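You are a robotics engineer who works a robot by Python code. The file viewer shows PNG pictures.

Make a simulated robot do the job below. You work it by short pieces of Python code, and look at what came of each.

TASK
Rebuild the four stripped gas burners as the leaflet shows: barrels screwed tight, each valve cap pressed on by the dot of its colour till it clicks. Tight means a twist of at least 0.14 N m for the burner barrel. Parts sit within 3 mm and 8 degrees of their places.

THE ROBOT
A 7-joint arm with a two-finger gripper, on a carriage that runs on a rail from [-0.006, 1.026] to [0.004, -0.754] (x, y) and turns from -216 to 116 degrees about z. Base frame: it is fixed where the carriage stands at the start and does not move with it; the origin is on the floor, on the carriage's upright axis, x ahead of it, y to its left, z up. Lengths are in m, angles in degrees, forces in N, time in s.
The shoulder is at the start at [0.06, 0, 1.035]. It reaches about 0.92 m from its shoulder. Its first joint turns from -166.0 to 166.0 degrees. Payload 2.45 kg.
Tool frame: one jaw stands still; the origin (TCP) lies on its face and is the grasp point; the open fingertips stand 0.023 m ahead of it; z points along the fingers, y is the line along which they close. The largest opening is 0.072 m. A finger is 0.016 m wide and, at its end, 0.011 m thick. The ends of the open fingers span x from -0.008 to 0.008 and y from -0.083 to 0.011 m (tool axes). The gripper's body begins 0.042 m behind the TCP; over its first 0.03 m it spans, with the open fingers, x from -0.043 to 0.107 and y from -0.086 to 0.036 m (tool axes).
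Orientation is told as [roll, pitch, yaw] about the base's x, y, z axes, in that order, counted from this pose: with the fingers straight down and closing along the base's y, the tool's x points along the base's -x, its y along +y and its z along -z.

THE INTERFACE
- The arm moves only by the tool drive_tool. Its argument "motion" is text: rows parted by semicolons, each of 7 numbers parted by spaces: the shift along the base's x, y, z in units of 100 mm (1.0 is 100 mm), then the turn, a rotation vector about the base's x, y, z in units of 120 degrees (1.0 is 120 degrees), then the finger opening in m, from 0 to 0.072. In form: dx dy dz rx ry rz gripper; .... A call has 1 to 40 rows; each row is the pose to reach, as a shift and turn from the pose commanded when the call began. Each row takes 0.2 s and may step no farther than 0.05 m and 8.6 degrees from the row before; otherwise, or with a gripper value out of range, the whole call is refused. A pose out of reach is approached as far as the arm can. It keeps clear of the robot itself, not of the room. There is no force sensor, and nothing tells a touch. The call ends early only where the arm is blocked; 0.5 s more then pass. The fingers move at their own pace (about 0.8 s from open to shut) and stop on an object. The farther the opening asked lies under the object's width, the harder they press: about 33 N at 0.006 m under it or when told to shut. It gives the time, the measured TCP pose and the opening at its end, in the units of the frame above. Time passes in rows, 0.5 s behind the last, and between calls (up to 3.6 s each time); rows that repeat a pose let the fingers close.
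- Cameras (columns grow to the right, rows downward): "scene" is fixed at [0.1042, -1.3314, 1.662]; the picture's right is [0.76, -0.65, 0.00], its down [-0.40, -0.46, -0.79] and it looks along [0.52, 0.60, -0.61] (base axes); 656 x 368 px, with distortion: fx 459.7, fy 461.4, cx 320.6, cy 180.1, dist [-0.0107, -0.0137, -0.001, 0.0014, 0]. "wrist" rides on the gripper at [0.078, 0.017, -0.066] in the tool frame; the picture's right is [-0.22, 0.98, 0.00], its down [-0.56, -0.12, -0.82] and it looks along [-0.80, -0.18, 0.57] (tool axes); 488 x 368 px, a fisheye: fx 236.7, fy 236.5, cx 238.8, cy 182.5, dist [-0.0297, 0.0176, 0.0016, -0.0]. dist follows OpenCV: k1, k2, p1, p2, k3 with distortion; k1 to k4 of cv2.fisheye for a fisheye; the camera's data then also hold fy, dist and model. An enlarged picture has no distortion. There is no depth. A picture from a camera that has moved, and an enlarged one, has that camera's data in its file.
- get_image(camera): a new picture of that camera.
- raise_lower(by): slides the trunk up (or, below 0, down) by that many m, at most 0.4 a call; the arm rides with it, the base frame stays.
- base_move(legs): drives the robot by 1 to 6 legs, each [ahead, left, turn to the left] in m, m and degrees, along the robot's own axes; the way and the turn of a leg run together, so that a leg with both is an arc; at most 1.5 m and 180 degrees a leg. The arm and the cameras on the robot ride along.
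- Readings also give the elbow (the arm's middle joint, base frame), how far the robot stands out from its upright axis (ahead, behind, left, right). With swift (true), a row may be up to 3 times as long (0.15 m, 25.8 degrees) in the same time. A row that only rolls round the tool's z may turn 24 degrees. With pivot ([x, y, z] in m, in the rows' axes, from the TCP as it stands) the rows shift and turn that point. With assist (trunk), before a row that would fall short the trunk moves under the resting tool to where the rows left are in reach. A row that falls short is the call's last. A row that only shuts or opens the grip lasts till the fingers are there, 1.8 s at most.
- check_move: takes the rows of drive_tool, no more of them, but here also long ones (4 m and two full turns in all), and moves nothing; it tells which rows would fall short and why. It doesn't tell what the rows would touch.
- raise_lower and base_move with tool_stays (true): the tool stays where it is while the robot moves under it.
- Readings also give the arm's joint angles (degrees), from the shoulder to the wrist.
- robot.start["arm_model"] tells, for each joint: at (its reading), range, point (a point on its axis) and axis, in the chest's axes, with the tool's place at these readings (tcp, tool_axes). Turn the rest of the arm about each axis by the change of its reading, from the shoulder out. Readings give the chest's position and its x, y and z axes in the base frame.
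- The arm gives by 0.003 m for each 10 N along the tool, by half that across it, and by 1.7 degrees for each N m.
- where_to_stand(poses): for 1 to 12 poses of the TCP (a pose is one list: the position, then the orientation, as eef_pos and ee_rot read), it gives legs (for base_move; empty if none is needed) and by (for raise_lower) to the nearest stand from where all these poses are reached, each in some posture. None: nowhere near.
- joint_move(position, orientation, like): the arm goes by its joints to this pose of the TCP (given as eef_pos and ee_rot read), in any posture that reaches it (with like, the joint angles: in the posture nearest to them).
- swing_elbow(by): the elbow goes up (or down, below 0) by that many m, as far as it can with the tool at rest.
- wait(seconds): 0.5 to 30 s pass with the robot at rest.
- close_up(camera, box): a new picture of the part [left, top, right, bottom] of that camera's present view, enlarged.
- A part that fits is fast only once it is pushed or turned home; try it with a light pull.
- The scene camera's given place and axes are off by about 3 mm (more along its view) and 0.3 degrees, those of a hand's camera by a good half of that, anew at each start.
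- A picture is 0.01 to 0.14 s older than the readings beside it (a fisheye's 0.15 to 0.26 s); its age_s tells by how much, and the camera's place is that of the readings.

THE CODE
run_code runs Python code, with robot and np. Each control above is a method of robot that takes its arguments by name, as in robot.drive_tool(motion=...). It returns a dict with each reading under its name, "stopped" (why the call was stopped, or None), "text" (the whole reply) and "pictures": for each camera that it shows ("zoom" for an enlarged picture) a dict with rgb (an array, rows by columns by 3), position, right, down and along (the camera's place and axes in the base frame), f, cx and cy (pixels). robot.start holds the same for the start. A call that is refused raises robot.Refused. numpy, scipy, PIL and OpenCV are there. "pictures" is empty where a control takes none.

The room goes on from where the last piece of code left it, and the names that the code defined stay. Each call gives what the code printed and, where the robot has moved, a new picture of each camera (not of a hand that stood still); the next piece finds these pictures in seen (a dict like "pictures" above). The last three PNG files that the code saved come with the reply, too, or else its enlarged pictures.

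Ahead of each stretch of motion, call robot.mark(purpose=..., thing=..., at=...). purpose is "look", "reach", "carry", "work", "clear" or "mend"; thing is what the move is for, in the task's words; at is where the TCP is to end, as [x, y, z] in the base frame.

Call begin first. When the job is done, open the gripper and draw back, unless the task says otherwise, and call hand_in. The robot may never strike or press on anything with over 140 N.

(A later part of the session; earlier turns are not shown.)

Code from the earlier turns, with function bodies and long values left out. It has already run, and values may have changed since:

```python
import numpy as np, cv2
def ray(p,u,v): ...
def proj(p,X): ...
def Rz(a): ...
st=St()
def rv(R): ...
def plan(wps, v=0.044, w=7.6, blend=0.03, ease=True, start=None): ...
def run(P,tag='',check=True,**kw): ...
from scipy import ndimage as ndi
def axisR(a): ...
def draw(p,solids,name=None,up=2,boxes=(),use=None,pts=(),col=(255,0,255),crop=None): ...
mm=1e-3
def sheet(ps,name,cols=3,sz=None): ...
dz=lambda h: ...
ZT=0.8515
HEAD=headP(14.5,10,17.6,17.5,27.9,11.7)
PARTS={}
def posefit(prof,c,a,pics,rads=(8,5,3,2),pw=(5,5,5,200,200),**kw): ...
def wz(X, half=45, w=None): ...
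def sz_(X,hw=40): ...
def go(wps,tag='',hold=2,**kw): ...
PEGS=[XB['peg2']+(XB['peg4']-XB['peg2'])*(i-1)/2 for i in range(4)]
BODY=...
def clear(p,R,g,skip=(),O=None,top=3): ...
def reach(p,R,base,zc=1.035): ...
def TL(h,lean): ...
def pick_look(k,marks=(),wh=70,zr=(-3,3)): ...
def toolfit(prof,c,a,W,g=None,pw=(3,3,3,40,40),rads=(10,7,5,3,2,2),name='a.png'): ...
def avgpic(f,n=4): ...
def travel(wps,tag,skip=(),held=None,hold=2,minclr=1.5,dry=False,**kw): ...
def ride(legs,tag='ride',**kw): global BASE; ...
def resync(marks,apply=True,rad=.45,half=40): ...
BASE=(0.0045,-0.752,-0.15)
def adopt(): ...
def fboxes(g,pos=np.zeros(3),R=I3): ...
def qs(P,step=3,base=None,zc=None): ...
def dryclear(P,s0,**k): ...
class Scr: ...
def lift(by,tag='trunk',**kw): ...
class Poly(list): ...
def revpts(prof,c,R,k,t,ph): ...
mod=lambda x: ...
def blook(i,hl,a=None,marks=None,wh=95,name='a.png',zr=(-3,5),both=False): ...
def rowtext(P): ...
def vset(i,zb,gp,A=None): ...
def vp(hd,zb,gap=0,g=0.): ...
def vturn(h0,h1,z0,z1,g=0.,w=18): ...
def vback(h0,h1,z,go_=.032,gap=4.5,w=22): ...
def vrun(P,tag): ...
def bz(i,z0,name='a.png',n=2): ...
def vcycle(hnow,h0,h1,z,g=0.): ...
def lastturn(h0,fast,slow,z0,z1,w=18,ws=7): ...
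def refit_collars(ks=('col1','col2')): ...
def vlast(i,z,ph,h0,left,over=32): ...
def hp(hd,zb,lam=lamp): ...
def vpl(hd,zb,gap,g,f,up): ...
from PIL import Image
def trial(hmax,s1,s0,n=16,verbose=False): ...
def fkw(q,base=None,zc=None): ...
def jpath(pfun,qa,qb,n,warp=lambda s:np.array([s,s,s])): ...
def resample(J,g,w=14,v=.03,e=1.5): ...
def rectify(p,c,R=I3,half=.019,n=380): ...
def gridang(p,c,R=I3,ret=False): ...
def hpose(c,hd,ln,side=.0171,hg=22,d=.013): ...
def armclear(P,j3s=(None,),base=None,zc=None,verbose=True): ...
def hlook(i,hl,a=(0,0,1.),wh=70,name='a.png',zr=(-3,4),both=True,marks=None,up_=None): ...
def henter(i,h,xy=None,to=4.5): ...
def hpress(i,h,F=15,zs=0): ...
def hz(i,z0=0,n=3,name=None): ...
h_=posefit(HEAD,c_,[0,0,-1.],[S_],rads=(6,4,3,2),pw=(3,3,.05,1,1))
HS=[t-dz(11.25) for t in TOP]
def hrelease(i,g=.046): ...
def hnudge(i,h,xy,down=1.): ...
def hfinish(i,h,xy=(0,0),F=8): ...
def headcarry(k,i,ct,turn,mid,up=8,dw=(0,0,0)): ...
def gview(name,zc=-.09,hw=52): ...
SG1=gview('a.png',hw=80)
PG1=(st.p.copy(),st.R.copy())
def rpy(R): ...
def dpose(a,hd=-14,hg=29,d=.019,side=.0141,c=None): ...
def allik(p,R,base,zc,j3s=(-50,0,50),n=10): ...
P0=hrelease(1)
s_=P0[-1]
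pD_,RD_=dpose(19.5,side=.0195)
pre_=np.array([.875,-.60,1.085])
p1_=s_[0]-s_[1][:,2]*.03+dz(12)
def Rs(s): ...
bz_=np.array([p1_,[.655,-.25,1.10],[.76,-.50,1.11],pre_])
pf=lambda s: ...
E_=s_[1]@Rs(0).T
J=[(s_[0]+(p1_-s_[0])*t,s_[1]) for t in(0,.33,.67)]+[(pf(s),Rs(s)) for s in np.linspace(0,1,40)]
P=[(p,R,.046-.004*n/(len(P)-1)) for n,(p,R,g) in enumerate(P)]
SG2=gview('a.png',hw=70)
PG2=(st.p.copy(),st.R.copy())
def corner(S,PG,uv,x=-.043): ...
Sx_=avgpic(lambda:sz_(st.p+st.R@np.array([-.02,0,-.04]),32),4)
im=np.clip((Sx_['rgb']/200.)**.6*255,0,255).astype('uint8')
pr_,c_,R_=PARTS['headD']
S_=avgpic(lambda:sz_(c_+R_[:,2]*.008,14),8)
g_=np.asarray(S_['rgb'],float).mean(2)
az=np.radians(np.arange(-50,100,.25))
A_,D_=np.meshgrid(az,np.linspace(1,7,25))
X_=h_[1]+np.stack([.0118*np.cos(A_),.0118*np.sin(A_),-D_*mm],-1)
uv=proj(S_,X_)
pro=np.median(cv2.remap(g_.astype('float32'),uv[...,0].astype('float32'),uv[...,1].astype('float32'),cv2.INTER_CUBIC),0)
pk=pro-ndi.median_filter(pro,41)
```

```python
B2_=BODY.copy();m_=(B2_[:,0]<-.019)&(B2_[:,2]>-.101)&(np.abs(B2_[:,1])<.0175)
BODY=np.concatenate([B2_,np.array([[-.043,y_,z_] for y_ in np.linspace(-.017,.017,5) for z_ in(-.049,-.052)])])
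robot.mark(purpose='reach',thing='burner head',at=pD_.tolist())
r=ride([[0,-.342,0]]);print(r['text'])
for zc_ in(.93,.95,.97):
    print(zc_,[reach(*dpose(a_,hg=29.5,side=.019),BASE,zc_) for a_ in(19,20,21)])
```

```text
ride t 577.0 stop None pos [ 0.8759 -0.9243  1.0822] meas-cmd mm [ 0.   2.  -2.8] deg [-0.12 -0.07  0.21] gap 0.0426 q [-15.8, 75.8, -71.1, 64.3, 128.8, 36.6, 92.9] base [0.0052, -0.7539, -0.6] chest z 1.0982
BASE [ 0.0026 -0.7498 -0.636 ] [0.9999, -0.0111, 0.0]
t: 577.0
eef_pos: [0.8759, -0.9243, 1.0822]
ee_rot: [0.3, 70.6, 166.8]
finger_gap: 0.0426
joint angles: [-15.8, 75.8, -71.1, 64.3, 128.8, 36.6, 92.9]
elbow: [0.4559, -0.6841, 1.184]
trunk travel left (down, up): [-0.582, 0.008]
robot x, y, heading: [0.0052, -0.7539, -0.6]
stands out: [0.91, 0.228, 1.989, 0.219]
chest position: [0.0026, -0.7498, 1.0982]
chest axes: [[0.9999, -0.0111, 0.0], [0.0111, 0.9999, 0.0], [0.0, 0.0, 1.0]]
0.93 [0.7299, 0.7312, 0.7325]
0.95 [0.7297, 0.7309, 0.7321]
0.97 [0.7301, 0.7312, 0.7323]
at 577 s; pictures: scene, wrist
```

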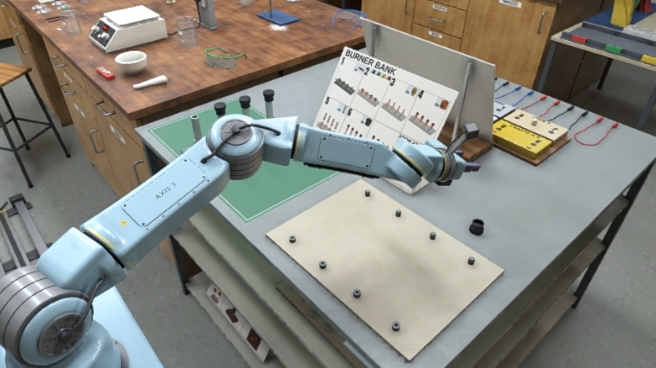

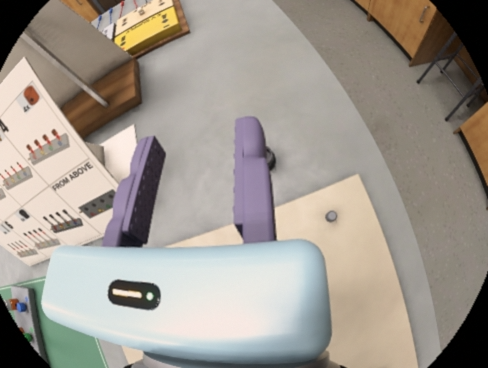

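```python
dp_,d_=resync([PEGS[3],PEGS[2]+dz(0),PARTS['headD'][1]],rad=.3)
UP=.148
for a_ in(19,20.5):
  for ex in(0,2,4,6,9):
    p_,R_=dpose(a_,hg=29.5,side=.0165,hd=-15);f_=np.array([.979,-.204,0])*ex*mm;p_=p_+f_+dz(UP*1000)
    Pq=plan([(p_-R_[:,2]*.03+dz(5),R_,.042),(p_,R_,.042,.008)])
    t_=robot.check_move(motion=rowtext(Pq))['text'];print(a_,ex,reach(p_,R_,BASE,1.098),t_[:130])
```

```text
fit n 178 med px 0.4
hand corr [2.93 2.13 3.01] [ 0.2 -0.7  1.4]
19 0 0.7296 every row is in reach
19 2 0.7316 every row is in reach
19 4 0.7336 every row is in reach
19 6 0.7356 every row is in reach
19 9 0.7386 every row is in reach
20.5 0 0.7314 every row is in reach
20.5 2 0.7334 every row is in reach
20.5 4 0.7354 every row is in reach
20.5 6 0.7374 every row is in reach
20.5 9 0.7404 would fall short: row 7 (row 7: the arm is stretched; short by 0.004 m and 0.0 degrees; no clear posture reaches the last pose fro
at 577 s; pictures: scene, wrist, b.png
```

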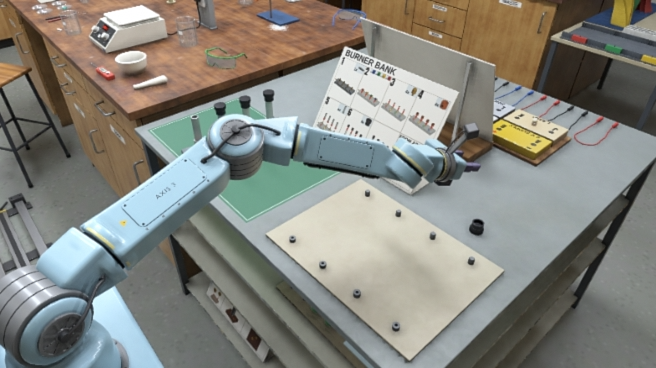

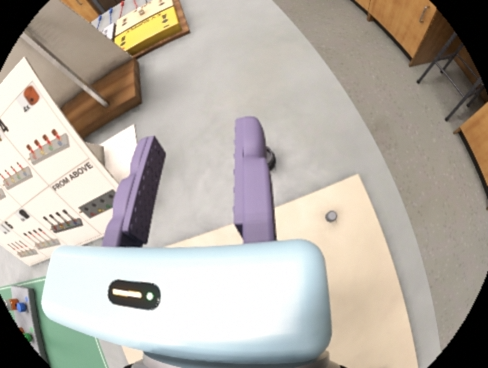

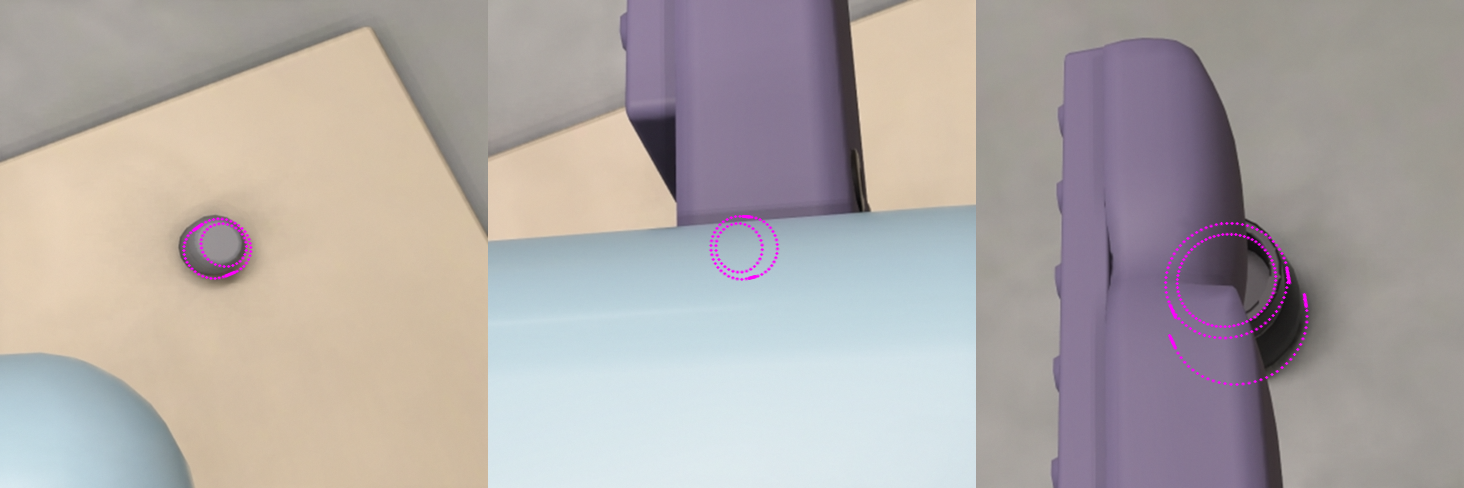

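```python
robot.mark(purpose='reach',thing='burner head',at=pD_.tolist())
r=lift(-UP);ZC=r['chest position'][2]
ct=pick_look('headD',marks=[PEGS[3]],wh=60,zr=(-4,4))
```

```text
trunk t 579.5 stop None pos [ 0.8763 -0.9235  0.9348] meas-cmd mm [ 0.4  2.8 -2.2] deg [-0.18 -0.16  0.21] gap 0.0426 q [-15.8, 76.0, -71.2, 64.3, 129.1, 36.6, 92.7] base [0.0052, -0.7541, -0.6] chest z 0.9522
trunk moved -0.14600000000000002
fit n 310 med px 0.39
cam corr [ 1.98 -0.11 -0.73 -0.45  0.78  2.38] base in tool [-24.85  -4.71  99.9 ]
at 580 s; pictures: scene, wrist, a.png
```

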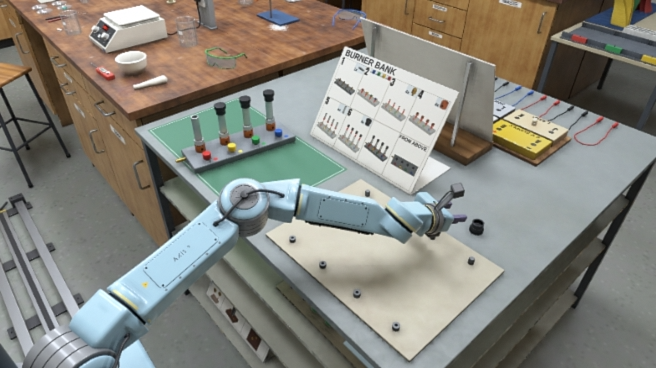

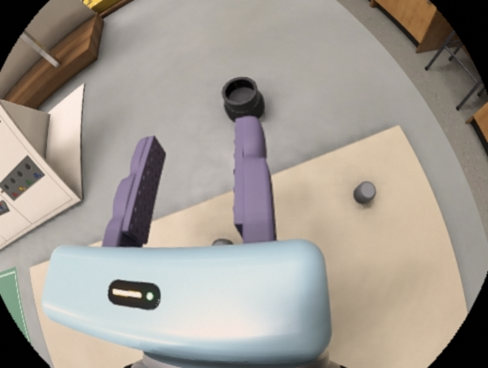

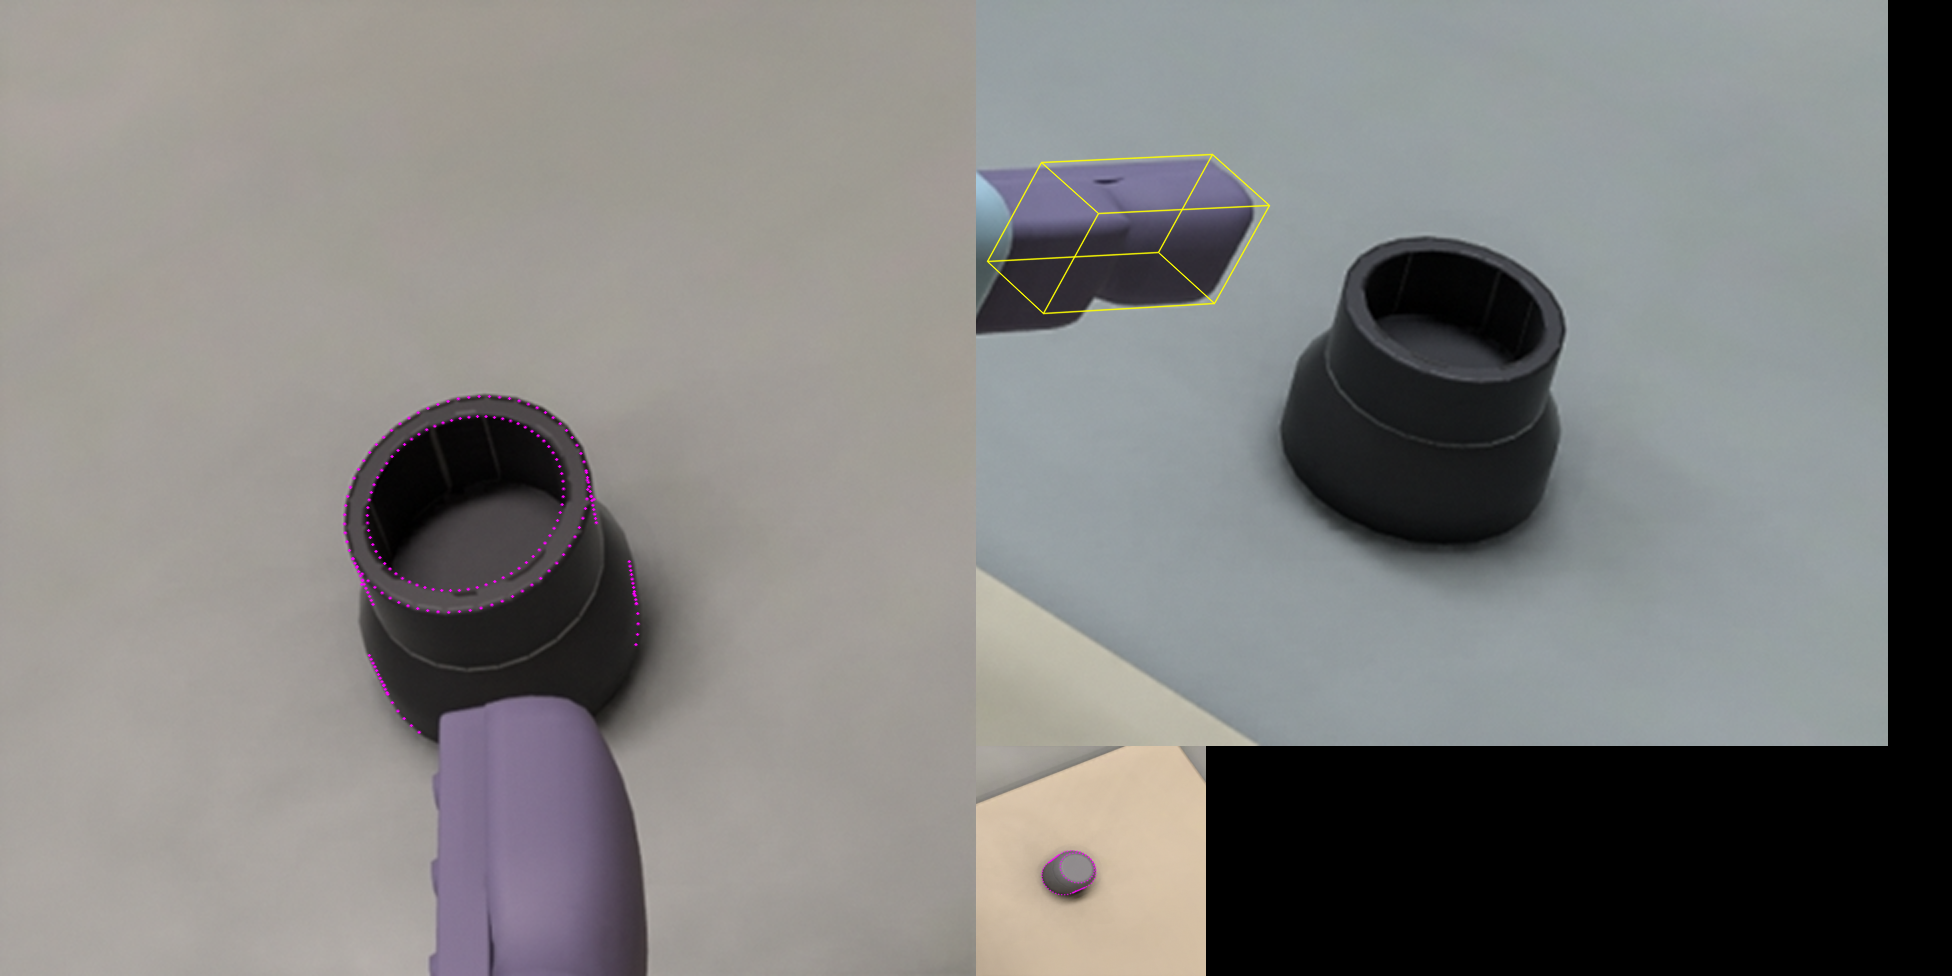

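```python
adopt()
pg_,Rg_=dpose(20.5,hg=29.3+3.5,side=.0195,hd=-15,d=.0195)
W=[(pg_-Rg_[:,2]*.028+dz(8),Rg_,.041,.025),(pg_,Rg_,.041,.01)]
P=travel(W,'x',hold=3,dry=True,blend=.02);qs(P,2);armclear(P,(None,-90))
print(clear(*dpose(20.5,hg=29.3,side=.0141,hd=-15,d=.0195),.028,skip=('headD',),top=5))
robot.mark(purpose='reach',thing='burner head',at=pg_.tolist())
run(P,'in');print(st.last['elbow'])
ct=pick_look('headD',marks=[PEGS[3]],wh=70,zr=(-4,4))
SG3=avgpic(lambda:sz_(st.p+st.R@np.array([-.02,0,-.04]),45),3);Image.fromarray(cv2.resize(SG3['rgb'],None,fx=2.5,fy=2.5,interpolation=cv2.INTER_CUBIC)).save('b.png')
```

```text
10 rows; clear [(4.9, 'F:headD', 5), (8.5, 'B:board', 6), (16.5, 'B:table', 6), (18.5, 'B:peg3', 6), (24.1, 'F:table', 6), (31.1, 'B:peg4', 6)]
0 [ 0.883 -0.93   0.933] [-14.  77. -71.  61. 127.  35.  97.] 0.0 0.6699 0.0419
2 [ 0.913 -0.948  0.91 ] [ -7.  81. -71.  46. 119.  29. 112.] 0.0 0.7028 0.0411
4 [ 0.931 -0.954  0.897] [ -2.  84. -71.  33. 108.  24. 128.] 0.0 0.7219 0.041
6 [ 0.94  -0.956  0.891] [  2.  86. -71.  23.  95.  22. 143.] 0.0 0.7308 0.041
8 [ 0.94  -0.956  0.891] [  2.  86. -71.  23.  95.  22. 143.] 0.0 0.7308 0.041
9 [ 0.94  -0.956  0.891] [  2.  86. -71.  23.  95.  22. 143.] 0.0 0.7308 0.041
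j3 None axis-to-thing 64 ('peg3', 6, array([ 0.466, -0.809,  0.965])) ikerr 0.0
j3 -90 axis-to-thing 64 ('peg3', 6, array([ 0.466, -0.807,  0.954])) ikerr 0.0
[(5.0, 'B:board'), (12.1, 'B:peg3'), (13.0, 'B:table'), (20.6, 'F:table'), (33.3, 'B:peg4')]
in t 581.6 stop None pos [ 0.9381 -0.9544  0.8899] meas-cmd mm [-1.5  1.6 -1.2] deg [-0.28 -0.24  0.34] gap 0.0414 q [0.3, 84.2, -64.0, 29.3, 100.5, 20.4, 130.4] base [0.0052, -0.7541, -0.6] chest z 0.9522
[0.4693, -0.7917, 0.9772]
fit n 255 med px 0.42
cam corr [-1.04 -0.09 -0.04 -0.67  0.4   1.15] base in tool [ -4.14 -19.85  22.17]
at 582 s; pictures: scene, wrist, a.png, b.png
```

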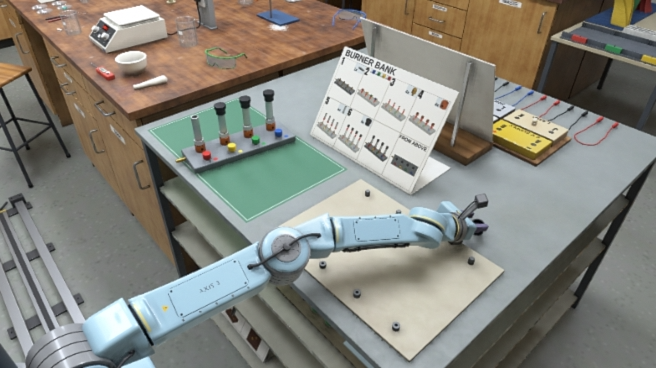

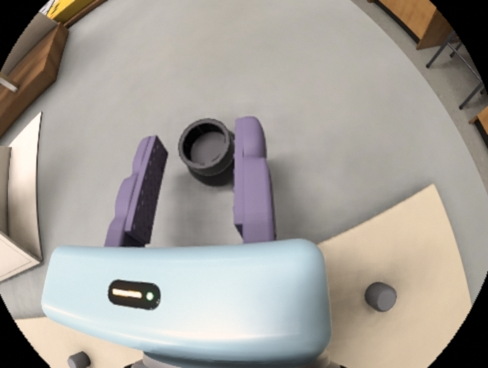

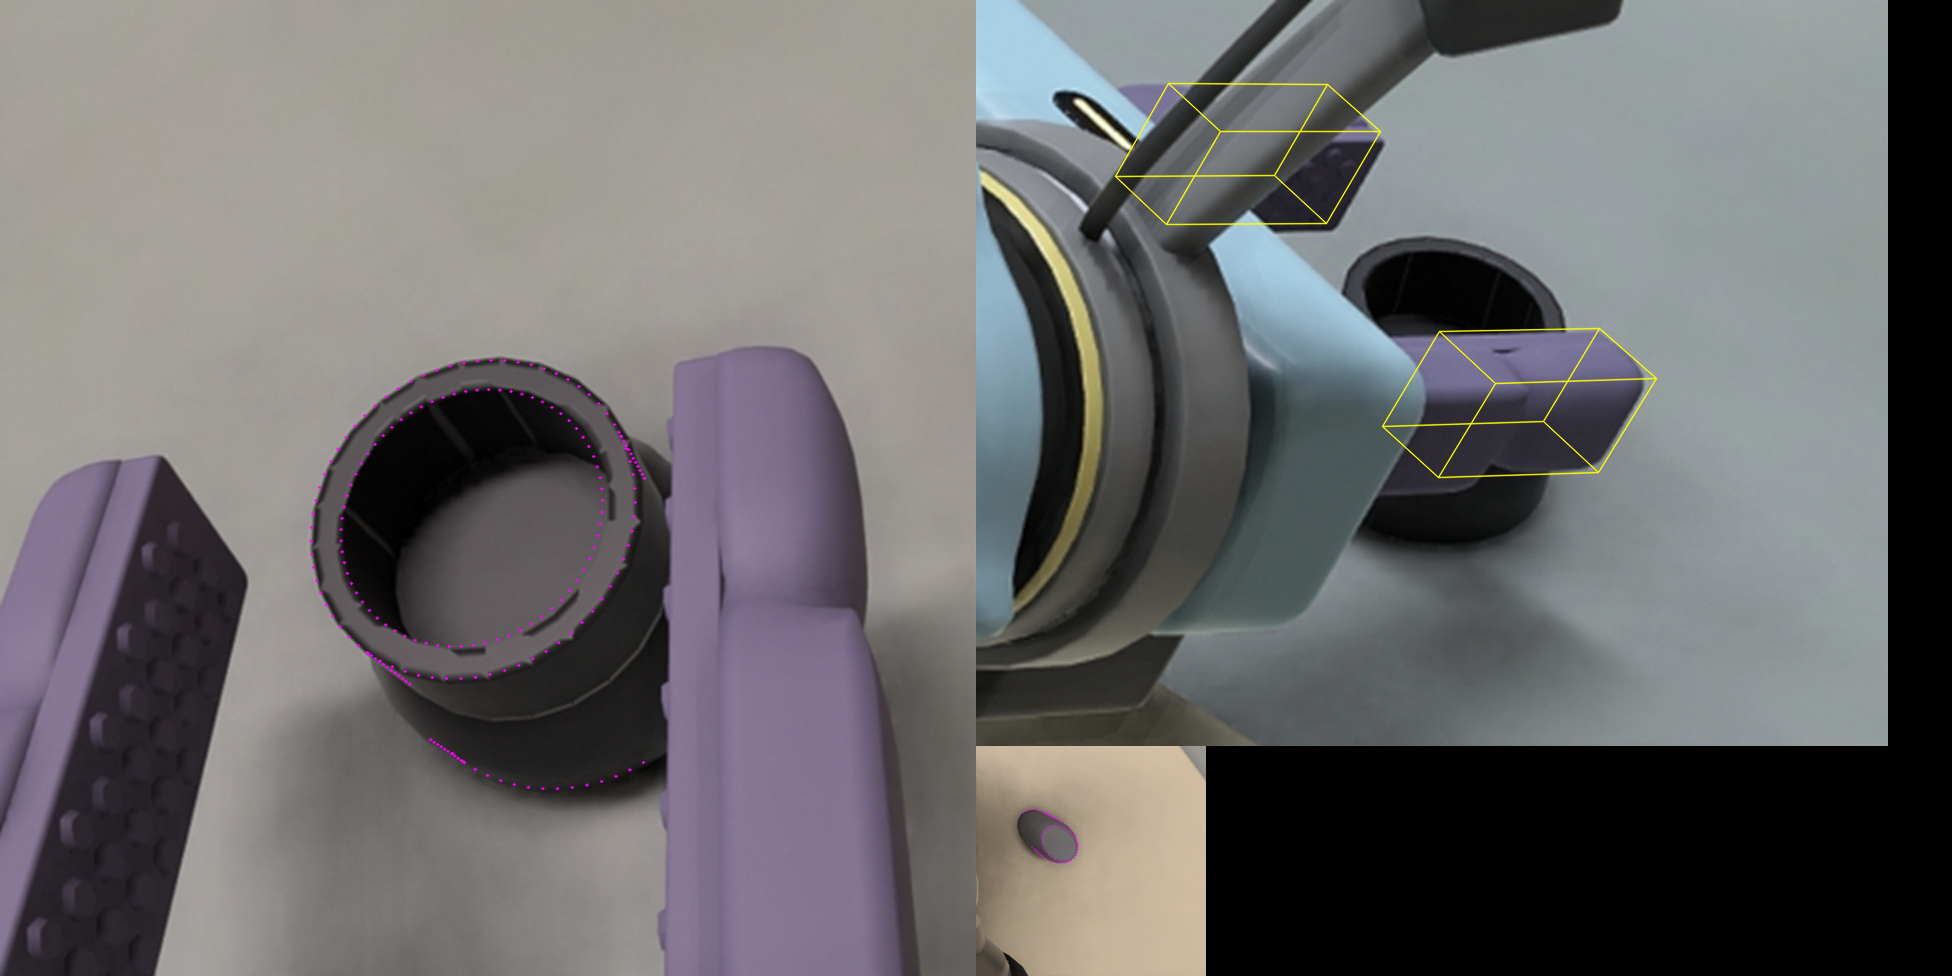

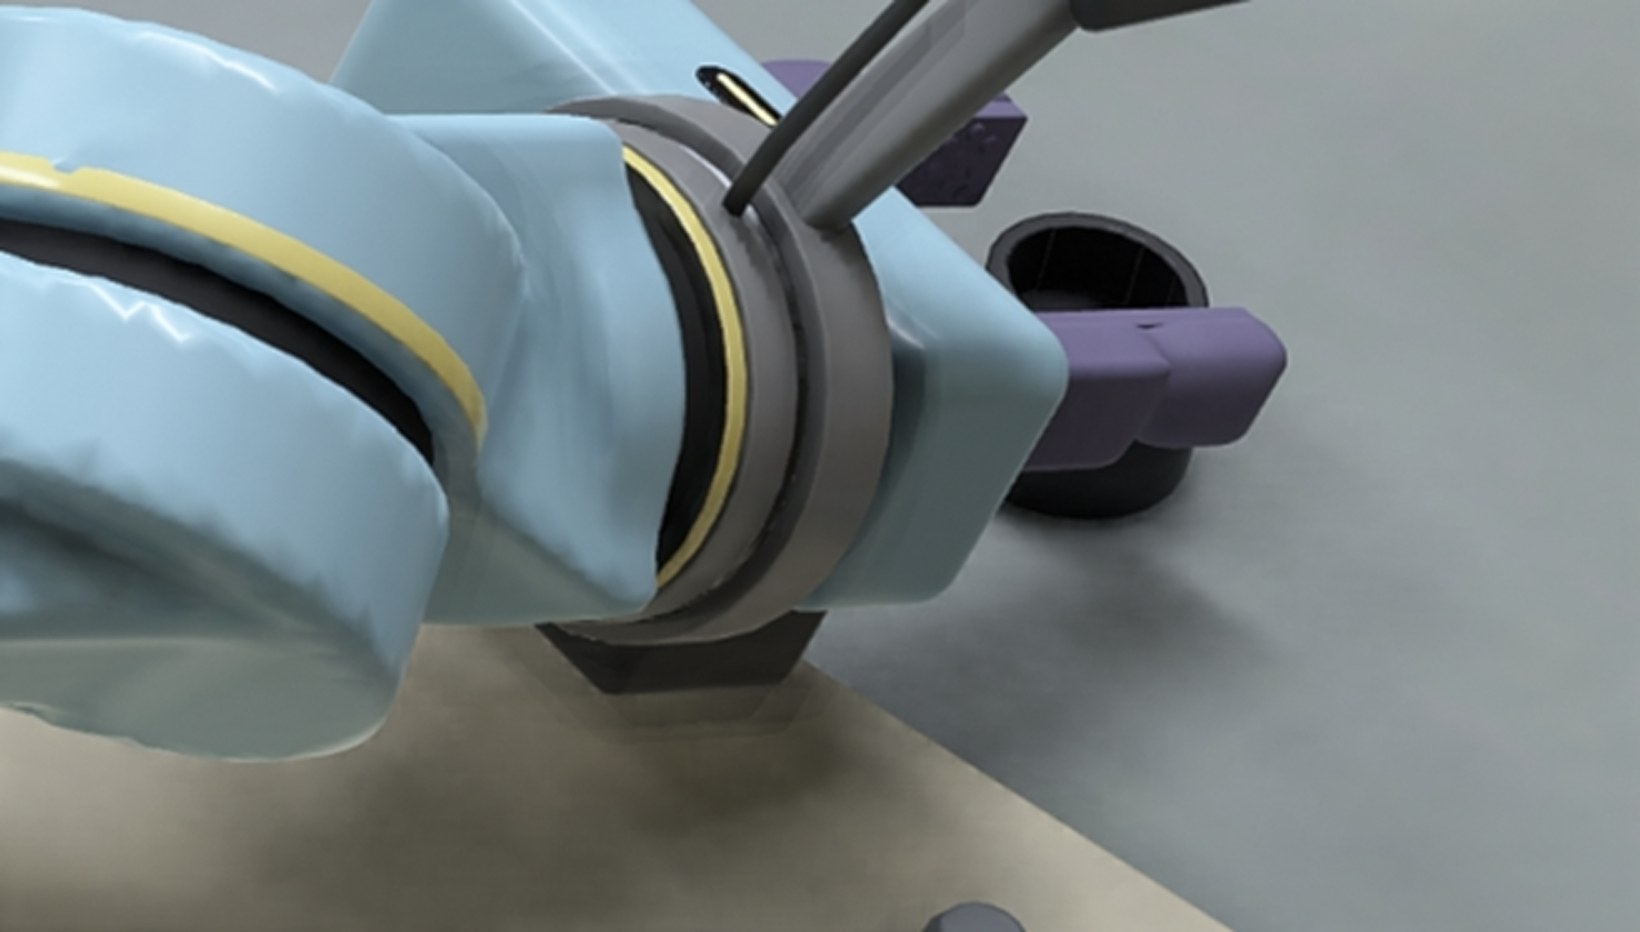

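```python
adopt();fw=np.r_[st.R[:2,2],0];fw/=np.linalg.norm(fw)
p_=st.p+fw*.0042-dz(4.5)+st.R[:,1]*(ct[1]+.0153)
robot.mark(purpose='reach',thing='burner head',at=p_.tolist())
go([(p_,None,.034,.005)],'in',hold=3)
ct=pick_look('headD',marks=[PEGS[3]],wh=70,zr=(-4,4))
print('box over board',27.9+(-43-ct[0]*1000)*.937+(49+ct[2]*1000)*.35-8)
```

```text
in t 583.5 stop None pos [ 0.9426 -0.95    0.8854] meas-cmd mm [-1.2  2.8 -1.2] deg [-0.24 -0.25  0.43] gap 0.0343 q [1.8, 86.1, -66.8, 24.1, 94.3, 20.0, 140.3] base [0.0052, -0.7541, -0.6] chest z 0.9522
fit n 255 med px 0.38
cam corr [-0.26 -0.21 -0.53 -0.51  0.03  2.  ] base in tool [ -0.86 -15.5   16.66]
box over board 3.401557853497625
at 584 s; pictures: scene, wrist, a.png
```

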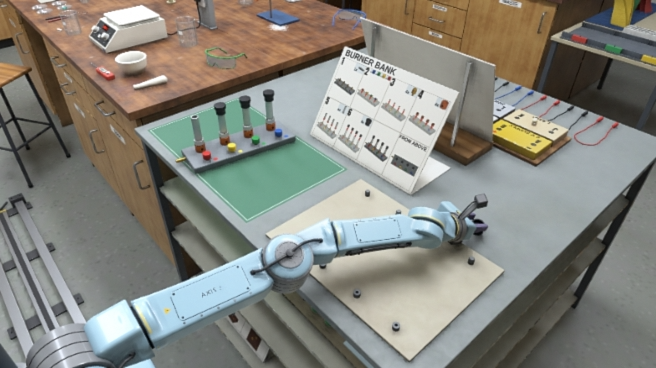

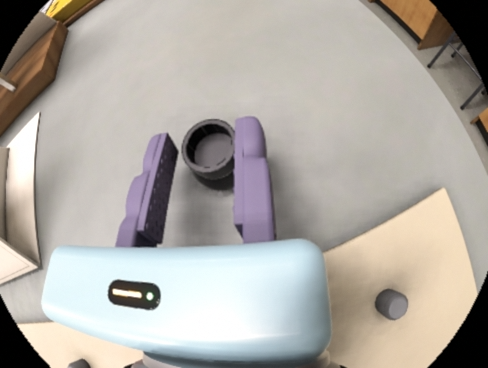

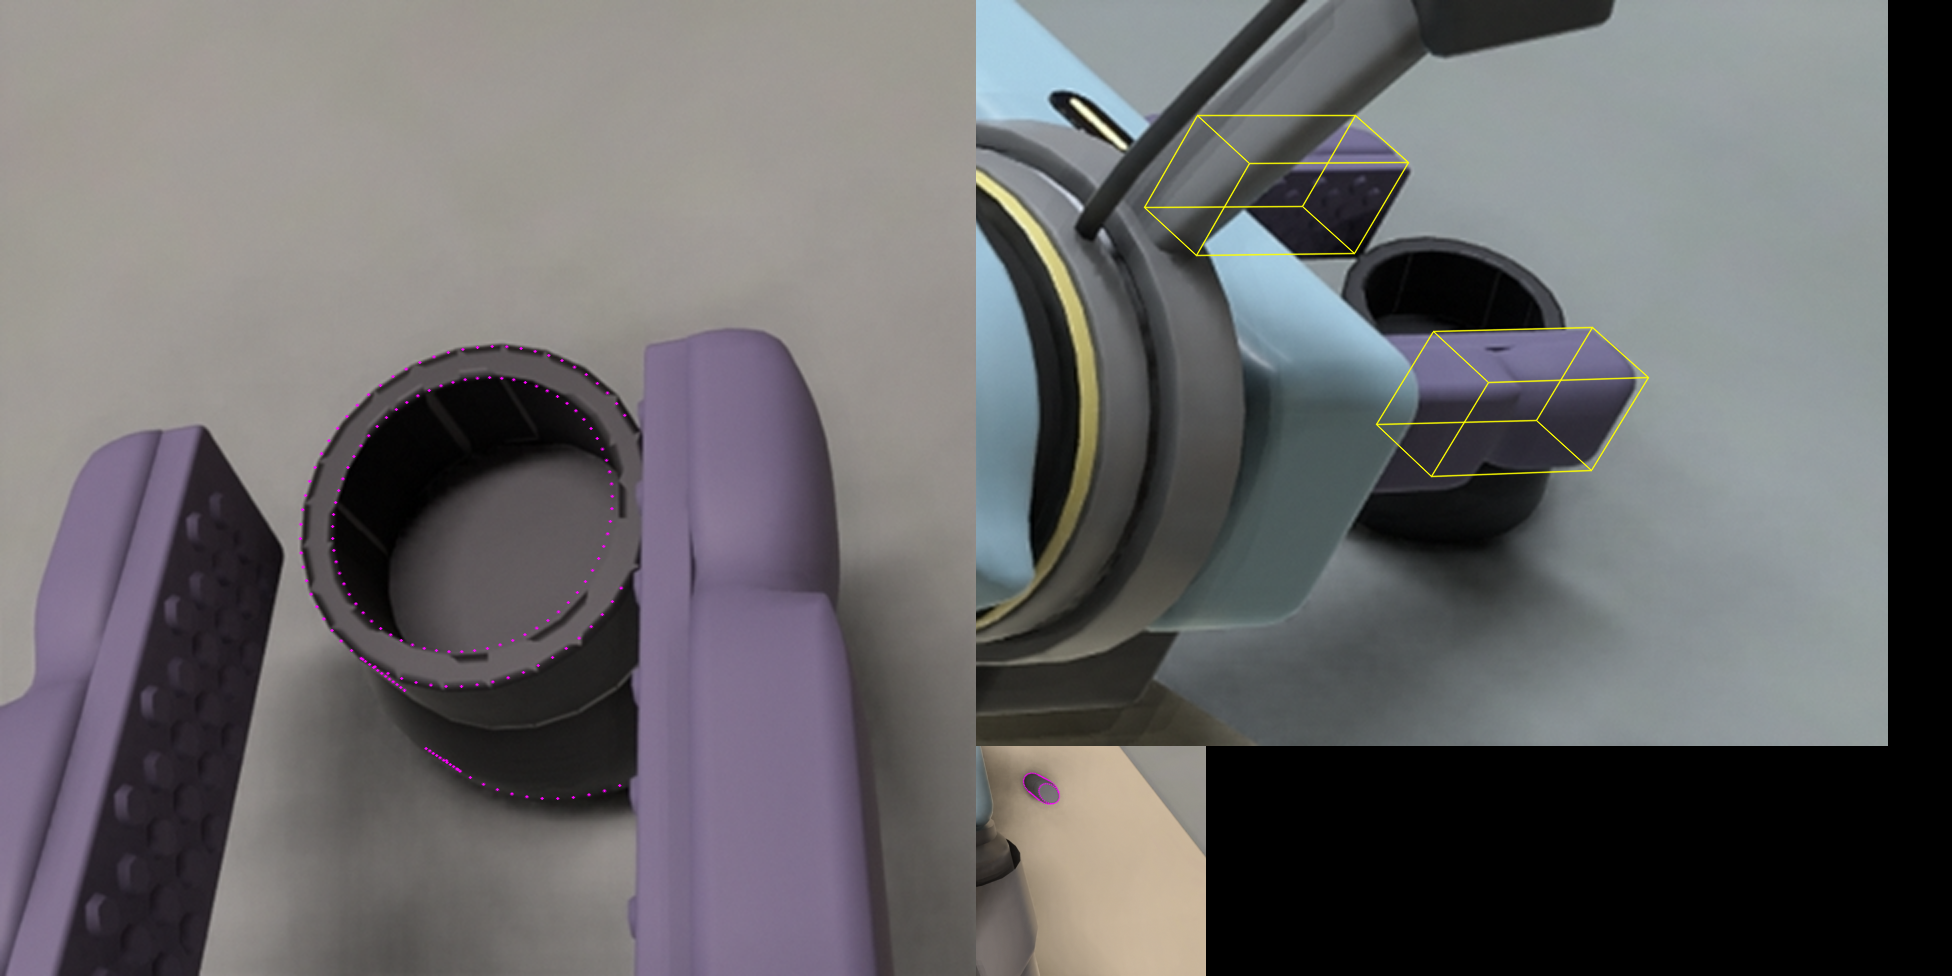

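```python
adopt();robot.mark(purpose='reach',thing='burner head',at=st.p.tolist())
run([(st.p,st.R,0.)],'close');assert .026<st.last['finger_gap']<.030
RGD=st.R.copy();hcD=np.array([ct[0],-.0141,ct[2]]);haD=RGD.T@np.array([0,0,-1.]);PARTS.pop('headD')
cS_=np.array([.534,-.575,ZT]);HS_,HR_=33.,26.
Rset=Rz(HS_+15)@RGD;pset=cS_+dz(27.9)-Rset@hcD
robot.mark(purpose='carry',thing='burner head',at=pset.tolist())
go([(st.p+dz(14)-fw*.004,None,0,.006)],'lift',hold=2)
Wt=wz(st.p+st.R@(hcD+haD*.008),70);h=toolfit(HEAD,hcD,haD,Wt,pw=(1,1,1,30,30));print(hcD*1000,haD)
Sx_=sz_(st.p,30);Image.fromarray(Sx_['rgb']).save('b.png')
```

```text
close t 584.3 stop None pos [ 0.9426 -0.9498  0.8855] meas-cmd mm [-0.9  3.2 -0.6] deg [-0.24 -0.25  0.43] gap 0.0264 q [1.8, 86.1, -66.8, 24.1, 94.3, 20.0, 140.3] base [0.0052, -0.7541, -0.6] chest z 0.9522
lift t 585.6 stop None pos [ 0.9396 -0.9496  0.8996] meas-cmd mm [-0.1  2.4 -0.5] deg [-0.28 -0.24  0.34] gap 0.0264 q [0.5, 84.2, -65.3, 27.3, 95.7, 20.8, 136.2] base [0.0052, -0.7541, -0.6] chest z 0.9522
fit n 143 med px 0.35
tool frame [ -0.07 -12.87  15.58] [-0.936 -0.008  0.351]
[ -0.86463913 -14.1         16.66397426] [-0.93667219  0.          0.35020738]
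at 586 s; pictures: scene, wrist, a.png, b.png
```

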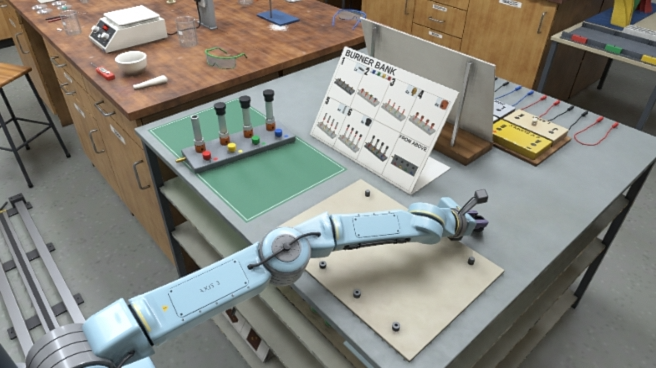

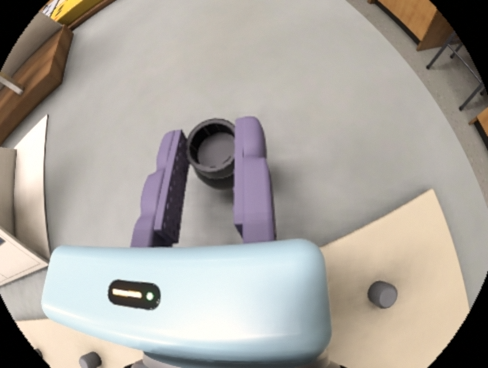

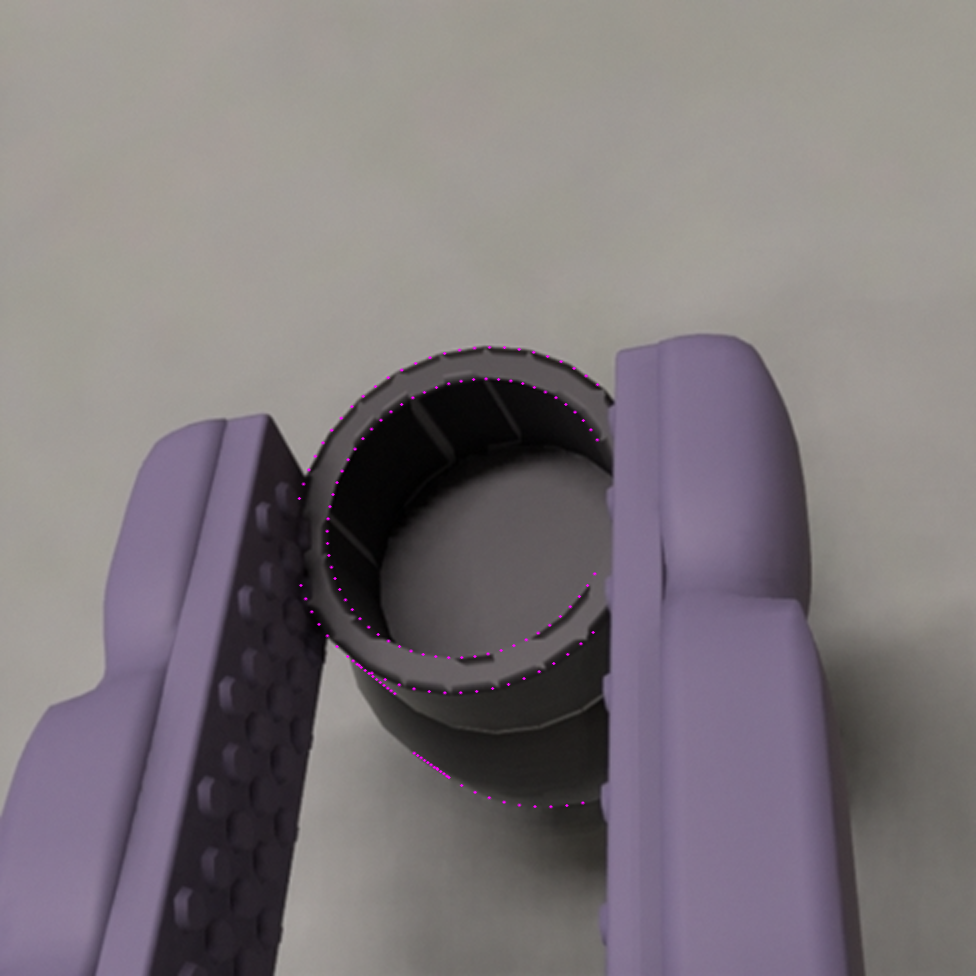

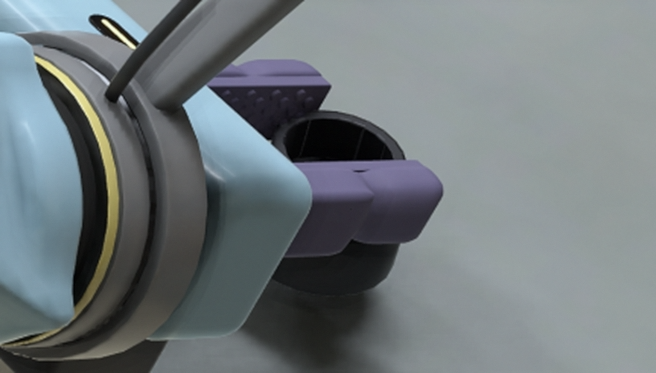

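```python
hcD=np.array([-.0004,-.0132,.0161]);pset=cS_+dz(27.9)-Rset@hcD
hRD=axisR(haD)
W=[(np.array([.895,-.935,.935]),RGD,0,.025),(np.array([.57,-.625,.935]),Rz(HS_+15-6)@RGD,0,.036),(pset+dz(20),Rset,0,.025),(pset+dz(4),Rset,0,.01)]
P=travel(W,'x',held=(HEAD,hcD,hRD,.0264),hold=3,dry=True,blend=.04,w=6);qs(P,3);armclear(P,(None,-90))
pr2,Rr2=dpose(0,hd=HR_,hg=26.3,d=.013,side=.0185,c=cS_)
P2=plan([(pset,Rset,0),(pr2,Rr2,.038)],start=P[-1]);print('regrip',dryclear(P2,P[-1]))
pl_=pr2+np.array([-.02,.03,.15]);P3=plan([(pl_,Rr2,0)],start=P2[-1],v=.08)+[(pl_,Rr2@Rz(t),0) for t in(45,90,135,180)]
q=qs(P+P2+P3,4)
print(len(P),len(P2),len(P3),robot.check_move(motion=rowtext(P))['text'])
print(robot.check_move(motion=rowtext(P[::2]+P2+P3))['text'])
```

```text
23 rows; clear [(3.9, 'H:table', 19), (19.9, 'B:board', 0), (21.1, 'B:peg3', 0), (21.9, 'B:table', 19), (22.1, 'H:board', 17), (22.4, 'F:table', 19)]
0 [ 0.933 -0.95   0.905] [ -1.  83. -65.  32. 100.  22. 130.] 0.0 0.7236 0.0
3 [ 0.87  -0.911  0.935] [-16.  72. -65.  66. 127.  36.  88.] 0.0 0.6547 0.0
6 [ 0.792 -0.837  0.935] [-28.  65. -65.  91. 131.  55.  63.] 0.0 0.5674 0.0
9 [ 0.714 -0.763  0.935] [-38.  59. -65. 110. 128.  70.  46.] 0.0 0.4872 0.0
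12 [ 0.637 -0.689  0.935] [-48.  53. -65. 124. 123.  81.  33.] 0.0 0.4153 0.0
15 [ 0.562 -0.619  0.928] [-58.  49. -65. 136. 120.  90.  22.] 0.0 0.3552 0.0
18 [ 0.529 -0.594  0.893] [-61.  57. -65. 140. 117. 104.  16.] 0.0 0.3296 0.0
21 [ 0.529 -0.594  0.889] [-61.  57. -65. 140. 117. 105.  15.] 0.0 0.3296 0
22 [ 0.529 -0.594  0.889] [-61.  57. -65. 140. 117. 105.  15.] 0.0 0.3296 0
j3 None axis-to-thing 75 ('peg3', 0, array([ 0.467, -0.783,  0.988])) ikerr 0.0
j3 -90 axis-to-thing 75 ('peg3', 0, array([ 0.469, -0.777,  0.962])) ikerr 0.0
regrip [(7.3, 'B:table', 4), (12.0, 'F:board', 4), (17.3, 'F:table', 4), (36.2, 'B:board', 4), (68.0, 'B:sock1', 1), (70.5, 'F:sock1', 4)]
0 [ 0.933 -0.95   0.905] [ -1.  83. -65.  32. 100.  22. 130.] 0.0 0.7236 0.0
4 [ 0.844 -0.886  0.935] [-20.  70. -65.  76. 131.  43.  77.] 0.0 0.6249 0.0
8 [ 0.74  -0.787  0.935] [-35.  61. -65. 104. 129.  66.  51.] 0.0 0.513 0.0
12 [ 0.637 -0.689  0.935] [-48.  53. -65. 124. 123.  81.  33.] 0.0 0.4153 0.0
16 [ 0.544 -0.605  0.916] [-60.  51. -65. 138. 118.  96.  18.] 0.0 0.341 0.0
20 [ 0.529 -0.594  0.889] [-61.  57. -65. 140. 117. 105.  15.] 0.0 0.3296 0
24 [ 0.529 -0.595  0.883] [-62.  65. -65. 141. 123. 116.  14.] 0.0 0.3226 0.0127
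28 [ 0.528 -0.594  0.897] [-66.  73. -65. 142. 139. 125.  17.] 0.0 0.3167 0.0332
32 [ 0.51  -0.567  1.028] [-73.  35. -65. 143. 139.  93.  52.] 0.0 0.3121 0
35 [ 0.51  -0.567  1.028] [-55.  23. -41. 143. 144.  88. 172.] 0.0 0.3121 0
23 5 8 every row is in reach
every row is in reach
at 586 s; pictures: scene, wrist
```

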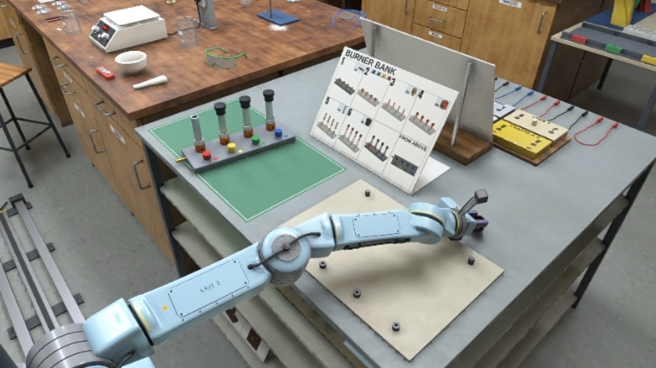

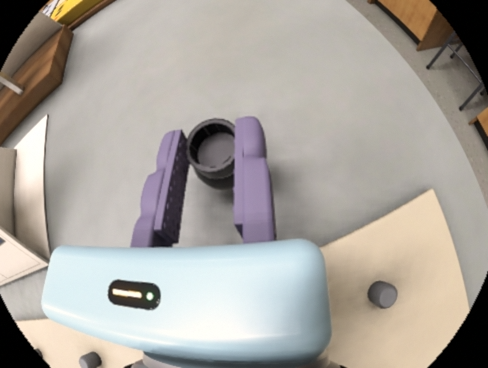

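```python
robot.mark(purpose='carry',thing='burner head',at=pset.tolist())
run(P,'carry');assert .025<st.last['finger_gap']<.030
Wt=wz(st.p+st.R@(hcD+haD*.008),70);ht_=toolfit(HEAD,hcD,haD,Wt,pw=(1,1,1,30,30),name=None)
c_=st.p+st.R@hcD;S_=avgpic(lambda:sz_(c_-dz(14),45),3);B_=fboxes(st.last['finger_gap'],st.p,st.R)
hs_=posefit(HEAD,c_,st.R@haD,[S_],rads=(14,10,7,5,3,2),pw=(2,2,3,10,10),boxes=B_);print('scene',((hs_[1]-cS_)*1000).round(2),hs_[2][:,2].round(3))
w=robot.get_image(camera='wrist')['pictures']['wrist']
sheet([draw(S_,[hs_],boxes=B_,up=2),cv2.resize(w['rgb'],None,fx=2,fy=2)],'a.png',1)
```

```text
carry t 590.3 stop None pos [ 0.5286 -0.5928  0.8897] meas-cmd mm [-0.1  1.4  0.3] deg [ 0.17 -0.13 -0.11] gap 0.0264 q [-62.4, 58.5, -66.5, 140.3, 117.6, 105.6, 16.7] base [0.0052, -0.7541, -0.6] chest z 0.9498
fit n 147 med px 0.3
tool frame [ -0.2  -12.88  15.7 ] [-0.938 -0.007  0.347]
fit n 62 med px 0.18
scene [-0.23  0.37 32.47] [-0.002  0.001 -1.   ]
at 590 s; pictures: scene, wrist, a.png
```

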